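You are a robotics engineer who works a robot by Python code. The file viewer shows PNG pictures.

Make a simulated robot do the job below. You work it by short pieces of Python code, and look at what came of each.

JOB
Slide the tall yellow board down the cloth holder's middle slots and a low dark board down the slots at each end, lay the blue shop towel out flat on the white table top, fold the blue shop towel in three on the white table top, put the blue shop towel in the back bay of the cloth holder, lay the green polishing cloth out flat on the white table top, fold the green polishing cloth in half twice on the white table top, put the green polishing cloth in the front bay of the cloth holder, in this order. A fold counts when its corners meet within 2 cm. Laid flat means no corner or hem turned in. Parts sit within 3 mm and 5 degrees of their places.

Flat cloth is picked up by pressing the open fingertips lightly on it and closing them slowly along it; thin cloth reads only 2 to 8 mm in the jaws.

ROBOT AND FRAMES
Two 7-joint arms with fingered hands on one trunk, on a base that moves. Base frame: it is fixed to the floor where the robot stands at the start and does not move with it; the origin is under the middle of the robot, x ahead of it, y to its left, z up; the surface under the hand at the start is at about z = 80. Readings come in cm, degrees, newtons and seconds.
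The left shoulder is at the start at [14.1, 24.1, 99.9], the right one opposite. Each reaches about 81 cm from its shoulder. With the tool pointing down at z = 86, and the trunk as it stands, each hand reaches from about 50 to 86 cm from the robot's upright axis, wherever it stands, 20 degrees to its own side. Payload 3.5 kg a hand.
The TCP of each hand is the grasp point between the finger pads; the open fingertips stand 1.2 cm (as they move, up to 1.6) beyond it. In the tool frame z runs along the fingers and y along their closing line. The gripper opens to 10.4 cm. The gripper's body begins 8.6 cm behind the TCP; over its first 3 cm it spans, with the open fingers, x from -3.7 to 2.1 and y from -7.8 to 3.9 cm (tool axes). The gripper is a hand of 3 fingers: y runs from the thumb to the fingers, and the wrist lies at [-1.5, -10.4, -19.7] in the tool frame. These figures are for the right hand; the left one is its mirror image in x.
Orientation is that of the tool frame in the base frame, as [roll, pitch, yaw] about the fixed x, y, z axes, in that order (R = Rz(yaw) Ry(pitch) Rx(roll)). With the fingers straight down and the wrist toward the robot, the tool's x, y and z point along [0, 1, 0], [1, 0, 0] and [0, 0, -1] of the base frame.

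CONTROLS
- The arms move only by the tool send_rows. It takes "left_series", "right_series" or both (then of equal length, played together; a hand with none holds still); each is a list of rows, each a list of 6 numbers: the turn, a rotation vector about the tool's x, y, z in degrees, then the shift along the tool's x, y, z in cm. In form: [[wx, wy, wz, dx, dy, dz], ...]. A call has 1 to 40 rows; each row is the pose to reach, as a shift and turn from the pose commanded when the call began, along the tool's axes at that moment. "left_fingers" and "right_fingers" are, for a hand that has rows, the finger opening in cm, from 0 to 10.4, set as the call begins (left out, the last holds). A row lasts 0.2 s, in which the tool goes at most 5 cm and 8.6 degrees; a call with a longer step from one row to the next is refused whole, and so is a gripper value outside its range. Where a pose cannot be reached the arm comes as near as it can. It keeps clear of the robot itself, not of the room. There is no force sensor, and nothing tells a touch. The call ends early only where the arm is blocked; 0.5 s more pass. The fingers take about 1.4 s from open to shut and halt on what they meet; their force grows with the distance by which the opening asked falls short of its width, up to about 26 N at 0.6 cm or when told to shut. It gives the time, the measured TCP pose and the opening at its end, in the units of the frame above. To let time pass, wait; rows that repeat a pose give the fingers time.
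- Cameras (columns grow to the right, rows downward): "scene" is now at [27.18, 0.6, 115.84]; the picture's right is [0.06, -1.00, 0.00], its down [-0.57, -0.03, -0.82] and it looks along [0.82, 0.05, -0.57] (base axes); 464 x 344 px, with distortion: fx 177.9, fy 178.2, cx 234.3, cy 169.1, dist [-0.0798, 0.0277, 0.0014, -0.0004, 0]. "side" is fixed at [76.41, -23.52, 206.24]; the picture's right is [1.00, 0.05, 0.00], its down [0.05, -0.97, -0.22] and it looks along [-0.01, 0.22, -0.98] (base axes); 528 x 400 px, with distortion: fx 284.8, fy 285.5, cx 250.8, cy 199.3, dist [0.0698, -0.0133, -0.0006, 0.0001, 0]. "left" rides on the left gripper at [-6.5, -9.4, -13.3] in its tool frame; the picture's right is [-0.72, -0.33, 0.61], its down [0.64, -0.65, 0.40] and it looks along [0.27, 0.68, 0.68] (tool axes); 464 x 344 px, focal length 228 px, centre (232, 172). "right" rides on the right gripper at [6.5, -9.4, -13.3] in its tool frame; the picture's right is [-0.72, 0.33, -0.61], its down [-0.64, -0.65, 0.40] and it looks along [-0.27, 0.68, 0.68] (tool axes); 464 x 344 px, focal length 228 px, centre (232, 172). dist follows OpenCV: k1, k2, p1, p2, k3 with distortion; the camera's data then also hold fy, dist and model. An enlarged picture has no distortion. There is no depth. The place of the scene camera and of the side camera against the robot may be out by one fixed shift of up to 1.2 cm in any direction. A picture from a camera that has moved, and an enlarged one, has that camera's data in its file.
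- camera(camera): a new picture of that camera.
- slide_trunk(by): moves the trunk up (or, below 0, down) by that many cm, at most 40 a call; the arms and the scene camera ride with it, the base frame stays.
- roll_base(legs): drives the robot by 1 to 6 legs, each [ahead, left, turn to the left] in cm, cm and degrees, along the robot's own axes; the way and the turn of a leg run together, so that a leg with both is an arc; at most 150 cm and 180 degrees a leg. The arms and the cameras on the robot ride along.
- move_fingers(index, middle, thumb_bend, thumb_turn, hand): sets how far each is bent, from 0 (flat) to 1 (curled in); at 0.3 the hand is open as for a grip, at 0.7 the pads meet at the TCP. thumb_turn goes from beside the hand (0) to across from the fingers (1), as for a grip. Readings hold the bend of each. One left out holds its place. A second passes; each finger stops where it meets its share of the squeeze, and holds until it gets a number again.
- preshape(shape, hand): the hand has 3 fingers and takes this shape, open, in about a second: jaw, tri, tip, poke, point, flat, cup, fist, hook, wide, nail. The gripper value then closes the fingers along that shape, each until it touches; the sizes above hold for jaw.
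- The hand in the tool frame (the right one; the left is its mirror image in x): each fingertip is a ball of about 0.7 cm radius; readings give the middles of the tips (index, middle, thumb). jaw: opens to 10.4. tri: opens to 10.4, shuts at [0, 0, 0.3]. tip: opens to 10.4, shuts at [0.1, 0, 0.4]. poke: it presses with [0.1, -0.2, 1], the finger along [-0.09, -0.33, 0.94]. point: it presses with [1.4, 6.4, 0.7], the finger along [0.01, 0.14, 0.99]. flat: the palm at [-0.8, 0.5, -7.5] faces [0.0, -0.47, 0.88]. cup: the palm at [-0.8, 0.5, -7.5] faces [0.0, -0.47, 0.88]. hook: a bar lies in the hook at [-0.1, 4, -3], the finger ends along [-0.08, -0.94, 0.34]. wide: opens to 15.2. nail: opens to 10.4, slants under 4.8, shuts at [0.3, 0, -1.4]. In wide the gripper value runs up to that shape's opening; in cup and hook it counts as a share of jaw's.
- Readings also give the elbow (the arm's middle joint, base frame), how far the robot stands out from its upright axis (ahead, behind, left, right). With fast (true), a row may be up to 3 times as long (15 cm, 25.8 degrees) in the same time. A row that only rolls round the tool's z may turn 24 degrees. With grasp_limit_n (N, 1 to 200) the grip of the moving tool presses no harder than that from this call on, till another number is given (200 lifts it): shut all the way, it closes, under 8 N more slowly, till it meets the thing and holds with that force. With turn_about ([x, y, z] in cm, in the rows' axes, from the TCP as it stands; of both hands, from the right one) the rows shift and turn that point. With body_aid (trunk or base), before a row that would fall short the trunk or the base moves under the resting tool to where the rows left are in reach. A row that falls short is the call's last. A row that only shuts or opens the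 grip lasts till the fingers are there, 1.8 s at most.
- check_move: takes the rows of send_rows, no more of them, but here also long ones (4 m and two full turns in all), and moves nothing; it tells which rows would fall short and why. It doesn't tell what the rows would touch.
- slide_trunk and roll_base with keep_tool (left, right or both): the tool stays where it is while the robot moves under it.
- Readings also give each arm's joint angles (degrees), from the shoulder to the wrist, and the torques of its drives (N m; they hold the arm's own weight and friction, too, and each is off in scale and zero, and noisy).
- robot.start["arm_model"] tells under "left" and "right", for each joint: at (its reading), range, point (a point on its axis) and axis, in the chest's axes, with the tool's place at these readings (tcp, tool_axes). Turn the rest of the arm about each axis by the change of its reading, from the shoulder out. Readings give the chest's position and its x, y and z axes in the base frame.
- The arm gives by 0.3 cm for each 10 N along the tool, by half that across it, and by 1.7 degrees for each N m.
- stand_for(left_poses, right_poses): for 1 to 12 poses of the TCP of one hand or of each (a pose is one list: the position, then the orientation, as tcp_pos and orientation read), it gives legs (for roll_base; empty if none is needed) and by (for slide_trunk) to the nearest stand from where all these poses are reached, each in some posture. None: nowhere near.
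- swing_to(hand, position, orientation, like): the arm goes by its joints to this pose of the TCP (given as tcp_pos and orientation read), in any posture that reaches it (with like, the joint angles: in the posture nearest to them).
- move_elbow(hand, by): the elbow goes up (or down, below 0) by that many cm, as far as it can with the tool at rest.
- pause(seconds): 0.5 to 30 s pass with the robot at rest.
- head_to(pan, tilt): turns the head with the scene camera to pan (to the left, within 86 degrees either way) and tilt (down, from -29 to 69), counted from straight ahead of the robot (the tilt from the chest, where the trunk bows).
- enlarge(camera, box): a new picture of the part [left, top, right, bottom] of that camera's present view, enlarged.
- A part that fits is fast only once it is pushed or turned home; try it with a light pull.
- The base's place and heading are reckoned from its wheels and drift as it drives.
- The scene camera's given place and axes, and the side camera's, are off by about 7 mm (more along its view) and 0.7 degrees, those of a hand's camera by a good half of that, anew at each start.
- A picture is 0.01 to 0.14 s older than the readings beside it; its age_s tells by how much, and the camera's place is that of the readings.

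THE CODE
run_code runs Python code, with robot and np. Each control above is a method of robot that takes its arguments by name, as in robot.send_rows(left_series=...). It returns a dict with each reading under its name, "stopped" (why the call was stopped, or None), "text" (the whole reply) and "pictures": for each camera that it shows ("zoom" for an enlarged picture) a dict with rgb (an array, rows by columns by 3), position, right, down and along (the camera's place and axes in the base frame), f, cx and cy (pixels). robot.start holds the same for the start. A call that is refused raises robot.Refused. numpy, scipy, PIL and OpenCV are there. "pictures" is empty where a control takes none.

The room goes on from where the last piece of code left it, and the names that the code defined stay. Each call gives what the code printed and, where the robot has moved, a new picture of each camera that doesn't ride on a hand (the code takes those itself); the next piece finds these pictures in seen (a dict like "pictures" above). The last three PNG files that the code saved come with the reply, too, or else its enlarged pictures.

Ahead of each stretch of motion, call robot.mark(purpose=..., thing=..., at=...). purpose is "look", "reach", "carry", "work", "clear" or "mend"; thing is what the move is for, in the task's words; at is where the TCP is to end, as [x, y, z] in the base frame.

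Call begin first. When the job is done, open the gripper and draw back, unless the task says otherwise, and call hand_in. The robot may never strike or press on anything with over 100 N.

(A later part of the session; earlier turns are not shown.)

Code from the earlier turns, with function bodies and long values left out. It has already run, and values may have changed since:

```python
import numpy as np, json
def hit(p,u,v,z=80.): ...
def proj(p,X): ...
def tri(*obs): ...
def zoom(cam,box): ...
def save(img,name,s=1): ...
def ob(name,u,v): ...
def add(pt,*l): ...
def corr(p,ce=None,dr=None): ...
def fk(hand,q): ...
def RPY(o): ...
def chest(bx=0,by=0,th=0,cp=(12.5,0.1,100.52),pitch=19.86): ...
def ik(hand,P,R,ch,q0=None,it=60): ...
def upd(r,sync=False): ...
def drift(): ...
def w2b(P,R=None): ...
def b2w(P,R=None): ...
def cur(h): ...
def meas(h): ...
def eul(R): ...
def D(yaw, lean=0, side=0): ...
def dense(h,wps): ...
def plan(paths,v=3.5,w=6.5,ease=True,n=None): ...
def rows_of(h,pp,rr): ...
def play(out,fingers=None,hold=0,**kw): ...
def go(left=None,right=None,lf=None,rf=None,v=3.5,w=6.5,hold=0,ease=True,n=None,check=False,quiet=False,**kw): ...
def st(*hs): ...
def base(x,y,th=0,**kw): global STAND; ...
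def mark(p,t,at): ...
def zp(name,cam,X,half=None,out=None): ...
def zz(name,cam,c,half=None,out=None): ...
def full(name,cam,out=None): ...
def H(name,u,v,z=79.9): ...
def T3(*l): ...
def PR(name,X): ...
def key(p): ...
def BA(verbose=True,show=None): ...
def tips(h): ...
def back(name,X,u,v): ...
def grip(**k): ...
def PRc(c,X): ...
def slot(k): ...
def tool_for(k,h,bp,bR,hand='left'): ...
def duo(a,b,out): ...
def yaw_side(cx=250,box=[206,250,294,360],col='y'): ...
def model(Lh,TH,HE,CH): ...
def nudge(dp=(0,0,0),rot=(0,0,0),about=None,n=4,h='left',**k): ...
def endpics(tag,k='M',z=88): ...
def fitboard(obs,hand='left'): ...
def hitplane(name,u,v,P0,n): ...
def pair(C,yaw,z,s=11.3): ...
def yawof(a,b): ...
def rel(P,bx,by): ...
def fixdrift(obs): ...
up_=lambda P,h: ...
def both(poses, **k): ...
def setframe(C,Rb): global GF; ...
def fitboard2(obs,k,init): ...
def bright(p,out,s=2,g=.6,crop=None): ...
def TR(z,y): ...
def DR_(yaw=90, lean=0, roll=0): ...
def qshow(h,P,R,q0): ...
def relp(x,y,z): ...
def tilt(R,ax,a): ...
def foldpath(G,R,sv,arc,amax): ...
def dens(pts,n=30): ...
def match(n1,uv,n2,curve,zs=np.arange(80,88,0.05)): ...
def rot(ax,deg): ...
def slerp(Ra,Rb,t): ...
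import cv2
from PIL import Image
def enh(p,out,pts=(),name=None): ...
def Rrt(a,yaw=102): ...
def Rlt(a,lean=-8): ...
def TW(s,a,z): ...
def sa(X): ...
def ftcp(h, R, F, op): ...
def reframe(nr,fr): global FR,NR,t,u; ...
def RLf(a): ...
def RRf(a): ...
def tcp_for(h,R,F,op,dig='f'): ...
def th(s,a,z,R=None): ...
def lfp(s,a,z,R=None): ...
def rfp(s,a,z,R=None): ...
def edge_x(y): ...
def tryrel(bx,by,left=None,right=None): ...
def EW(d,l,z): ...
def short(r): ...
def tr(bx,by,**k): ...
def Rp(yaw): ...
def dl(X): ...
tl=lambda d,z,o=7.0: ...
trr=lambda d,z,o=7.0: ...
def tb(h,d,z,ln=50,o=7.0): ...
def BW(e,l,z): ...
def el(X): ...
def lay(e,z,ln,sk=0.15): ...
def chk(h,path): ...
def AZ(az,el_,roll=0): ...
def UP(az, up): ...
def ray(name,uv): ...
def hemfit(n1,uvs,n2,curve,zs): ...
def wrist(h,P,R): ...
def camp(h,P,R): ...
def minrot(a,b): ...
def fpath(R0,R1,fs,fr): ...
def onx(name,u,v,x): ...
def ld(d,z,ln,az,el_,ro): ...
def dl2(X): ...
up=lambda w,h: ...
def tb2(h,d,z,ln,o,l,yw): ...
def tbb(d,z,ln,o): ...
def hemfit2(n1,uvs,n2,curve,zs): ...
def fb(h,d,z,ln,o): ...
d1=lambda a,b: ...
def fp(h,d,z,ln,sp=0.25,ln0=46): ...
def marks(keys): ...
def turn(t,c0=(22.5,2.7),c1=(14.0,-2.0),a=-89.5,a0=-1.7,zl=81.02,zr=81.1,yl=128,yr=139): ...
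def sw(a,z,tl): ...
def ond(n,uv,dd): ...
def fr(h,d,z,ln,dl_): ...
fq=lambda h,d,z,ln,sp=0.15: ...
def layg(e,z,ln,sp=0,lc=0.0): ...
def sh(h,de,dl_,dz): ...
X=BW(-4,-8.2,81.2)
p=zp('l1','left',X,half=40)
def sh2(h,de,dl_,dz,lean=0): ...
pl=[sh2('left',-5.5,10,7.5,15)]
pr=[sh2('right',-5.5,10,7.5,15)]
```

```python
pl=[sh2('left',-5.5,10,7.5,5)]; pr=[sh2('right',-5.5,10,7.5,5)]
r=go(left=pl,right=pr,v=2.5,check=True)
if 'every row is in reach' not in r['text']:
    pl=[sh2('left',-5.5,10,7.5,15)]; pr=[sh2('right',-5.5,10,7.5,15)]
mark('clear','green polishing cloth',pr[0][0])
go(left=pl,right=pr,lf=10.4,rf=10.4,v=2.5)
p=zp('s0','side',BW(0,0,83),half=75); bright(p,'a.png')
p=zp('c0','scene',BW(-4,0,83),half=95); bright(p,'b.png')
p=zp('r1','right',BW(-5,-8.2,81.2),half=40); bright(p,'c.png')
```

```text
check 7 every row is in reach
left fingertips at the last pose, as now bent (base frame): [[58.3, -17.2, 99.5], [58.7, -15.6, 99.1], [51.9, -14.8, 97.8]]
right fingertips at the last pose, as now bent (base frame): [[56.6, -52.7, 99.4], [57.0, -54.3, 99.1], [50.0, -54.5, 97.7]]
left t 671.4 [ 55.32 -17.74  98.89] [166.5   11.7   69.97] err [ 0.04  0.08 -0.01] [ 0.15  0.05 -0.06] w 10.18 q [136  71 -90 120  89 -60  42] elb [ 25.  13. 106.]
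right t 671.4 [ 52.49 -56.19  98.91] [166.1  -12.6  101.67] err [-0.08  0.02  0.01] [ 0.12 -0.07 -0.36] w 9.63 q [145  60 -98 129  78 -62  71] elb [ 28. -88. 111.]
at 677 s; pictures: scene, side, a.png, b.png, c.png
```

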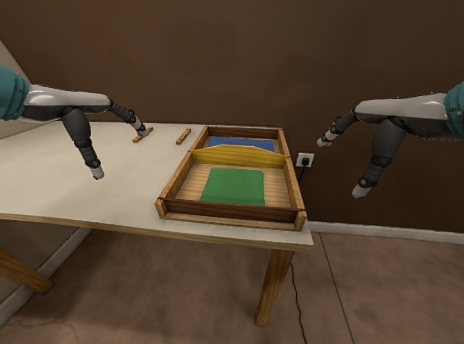

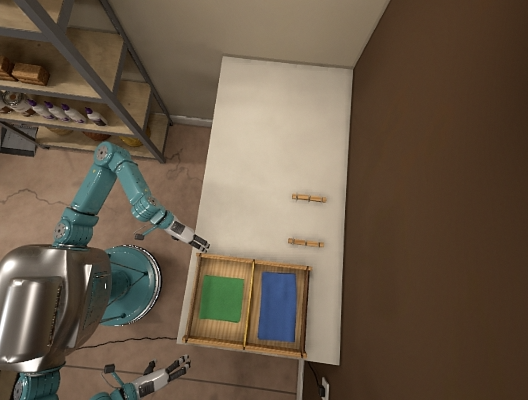

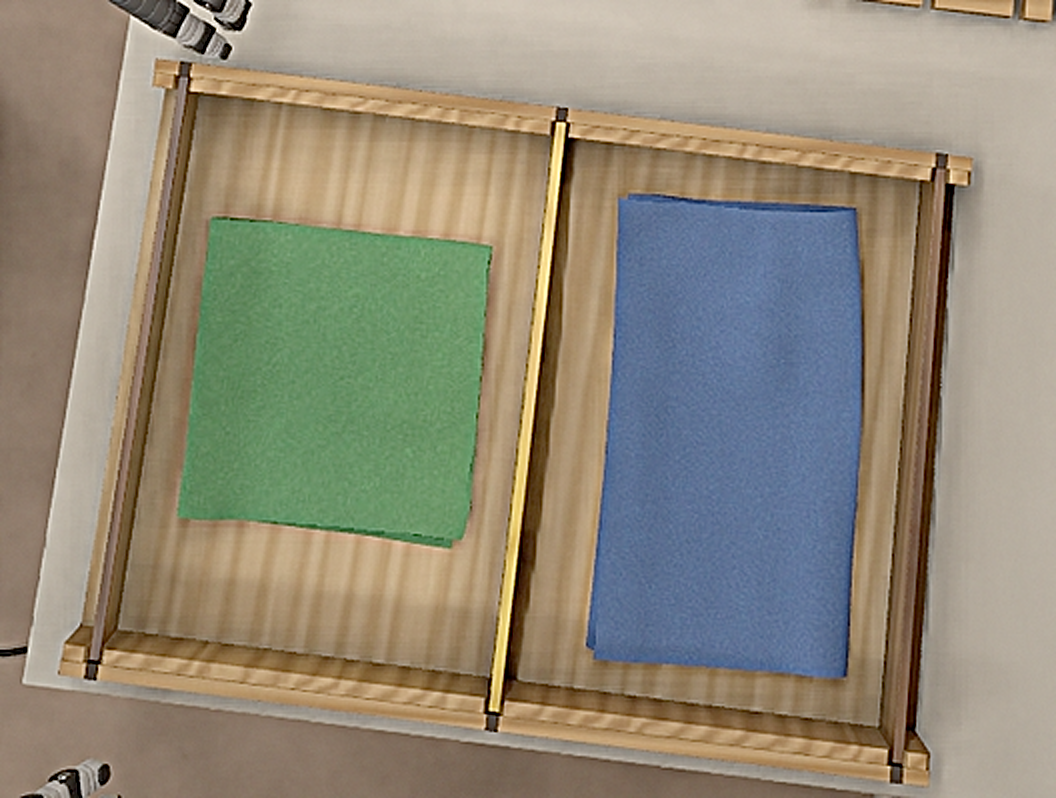

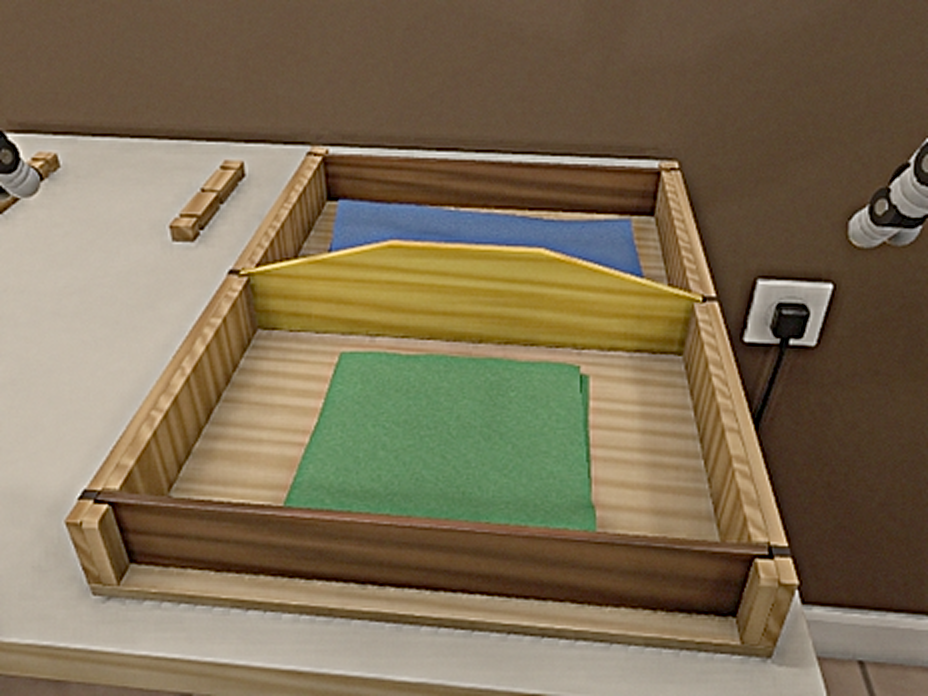

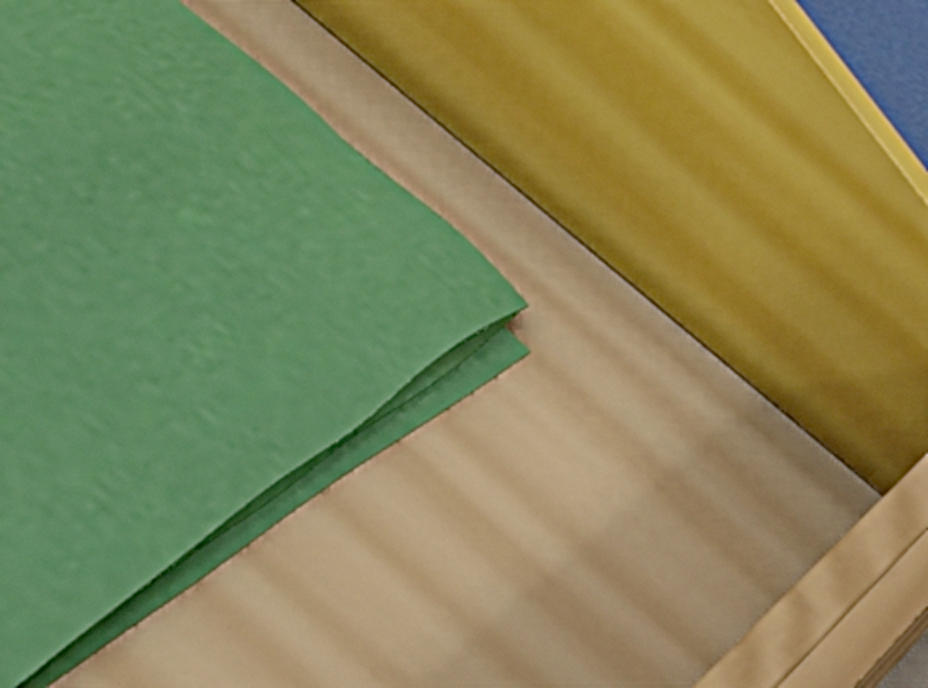

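```python
X=BW(-4.2,-8.2,81.2)
p=zp('r2','right',X,half=16); bright(p,'a.png',g=.55)
p=zp('r3','right',BW(-11,-8.4,81.2),half=45); bright(p,'b.png',g=.55)
p=zp('s2','side',BW(11,0,81.2),half=42); bright(p,'c.png')
print(el(T3(('r1',528,306),('s1',610,391))),el(T3(('r1',530,351),('s1',566,432))))
st()
```

```text
Traceback (most recent call last):
  File "code358", line 5, in <module>
    print(el(T3(('r1',528,306),('s1',610,391))),el(T3(('r1',530,351),('s1',566,432))))
          ~~^^^^^^^^^^^^^^^^^^^^^^^^^^^^^^^^^^^
  File "code245", line 4, in el
    def el(X): d=np.array(X)-BM; return np.round([d@bx_,d@by_,X[2]],2)
                 ~~~~~~~~^^^
ValueError: setting an array element with a sequence. The requested array has an inhomogeneous shape after 1 dimensions. The detected shape was (2,) + inhomogeneous part.
at 683 s; pictures: a.png, b.png, c.png
```

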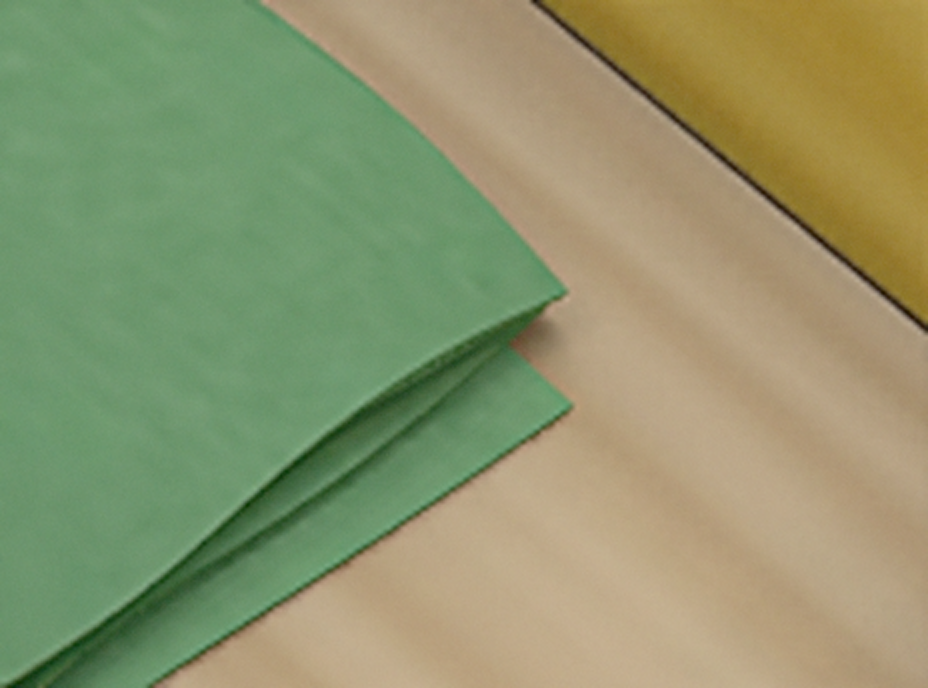

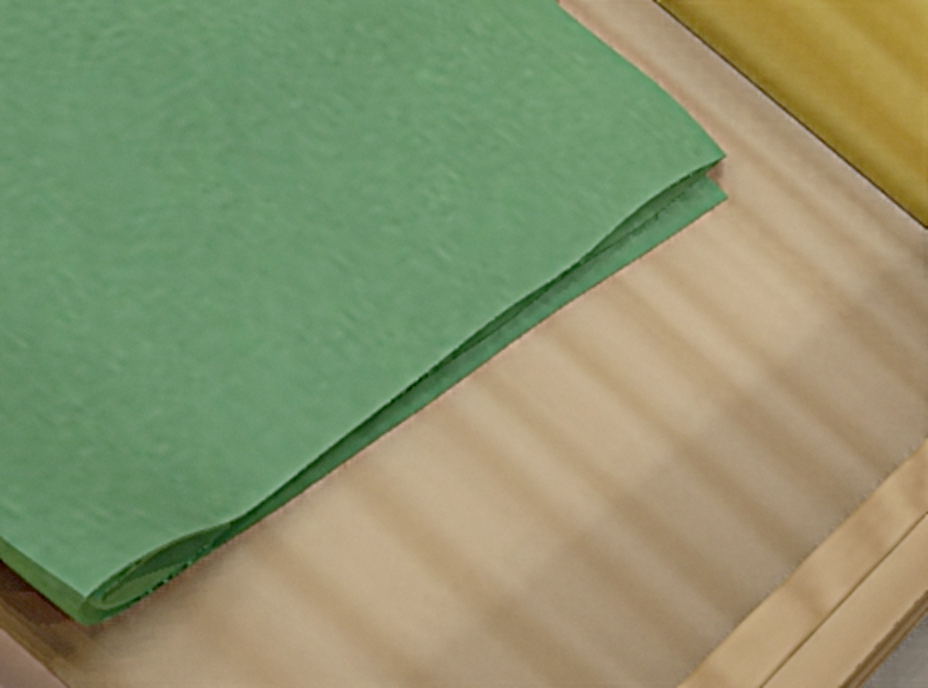

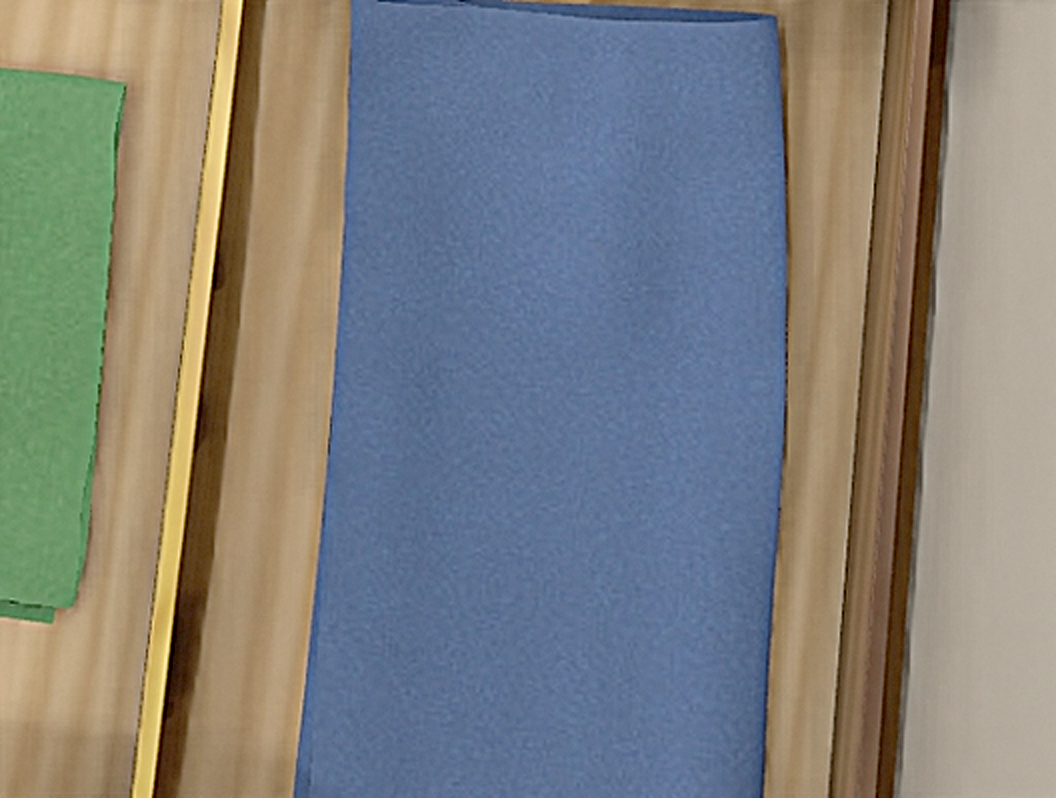

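```python
a=T3(('r1',528,306),('s1',610,391)); b=T3(('r1',530,351),('s1',566,432))
print(el(a[0]),a[1],el(b[0]),b[1],np.linalg.norm(a[0]-b[0]))
for (u,v),z in zip(((565,293),(548,308),(505,348),(572,405)),(81.6,81.45,81.25,81.08)): print(el(H('r2',u,v,z)))
ims=[]
for e in (-22.2,0,22.2):
    row=[]
    for l in (15.6,-15.6):
        p=zp('t','scene',BW(e,l,84.5),half=14 if e<0 else 11)
        row.append(cv2.resize(p['rgb'],(464,344)))
    ims.append(np.hstack(row))
Image.fromarray(np.vstack(ims[::-1]).astype(np.uint8)).save('a.png')
st()
```

```text
[-2.87 -8.16 80.83] [0.0003360246325528942, 0.0003360246325772162] [-3.38 -8.76 80.53] [0.013430171407327841, 0.013430171407339875] 0.837536428595037
[-3.74 -8.43 81.6 ]
[-3.8  -8.4  81.45]
[-4.17 -8.39 81.25]
[-3.98 -8.94 81.08]
left t 671.4 [ 55.32 -17.74  98.89] [166.5   11.7   69.97] err [ 0.04  0.08 -0.01] [ 0.15  0.05 -0.06] w 10.18 q [136  71 -90 120  89 -60  42] elb [ 25.  13. 106.]
right t 671.4 [ 52.49 -56.19  98.91] [166.1  -12.6  101.67] err [-0.08  0.02  0.01] [ 0.12 -0.07 -0.36] w 9.63 q [145  60 -98 129  78 -62  71] elb [ 28. -88. 111.]
at 691 s; pictures: a.png
```

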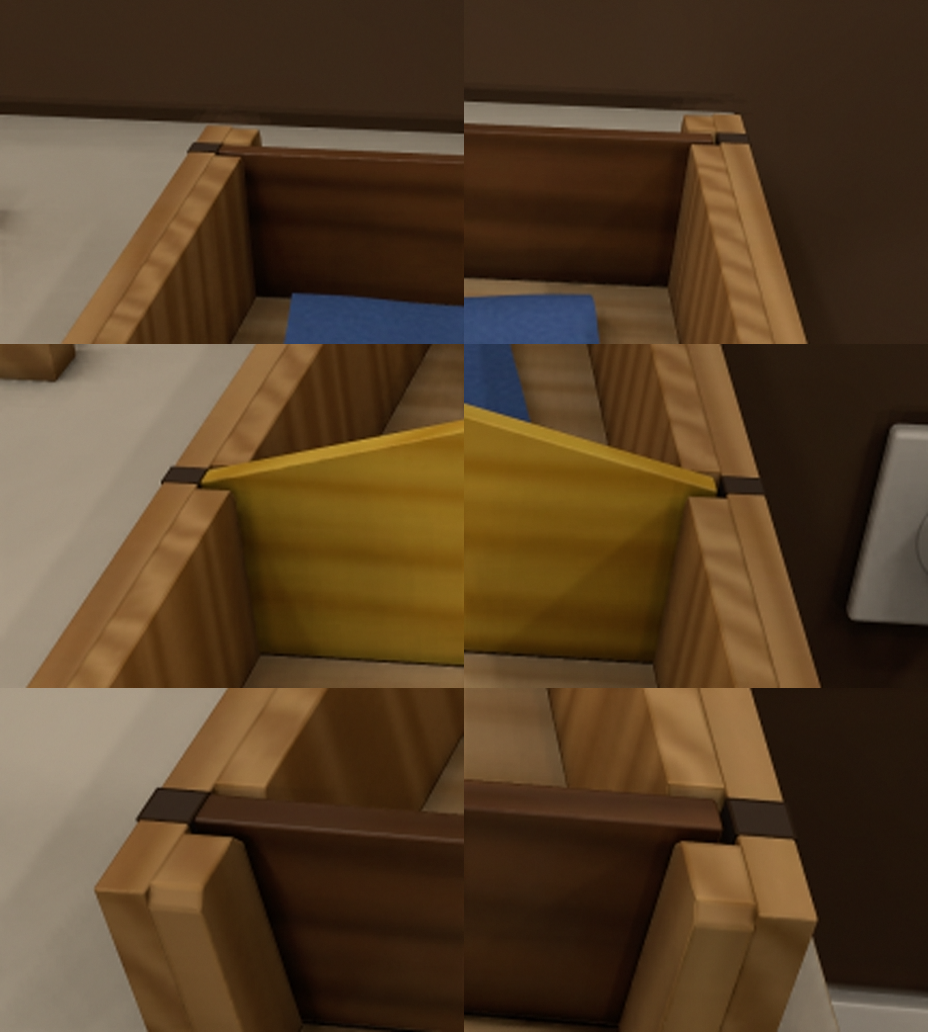

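Request:
hand_in()

```text
Handed in.
```

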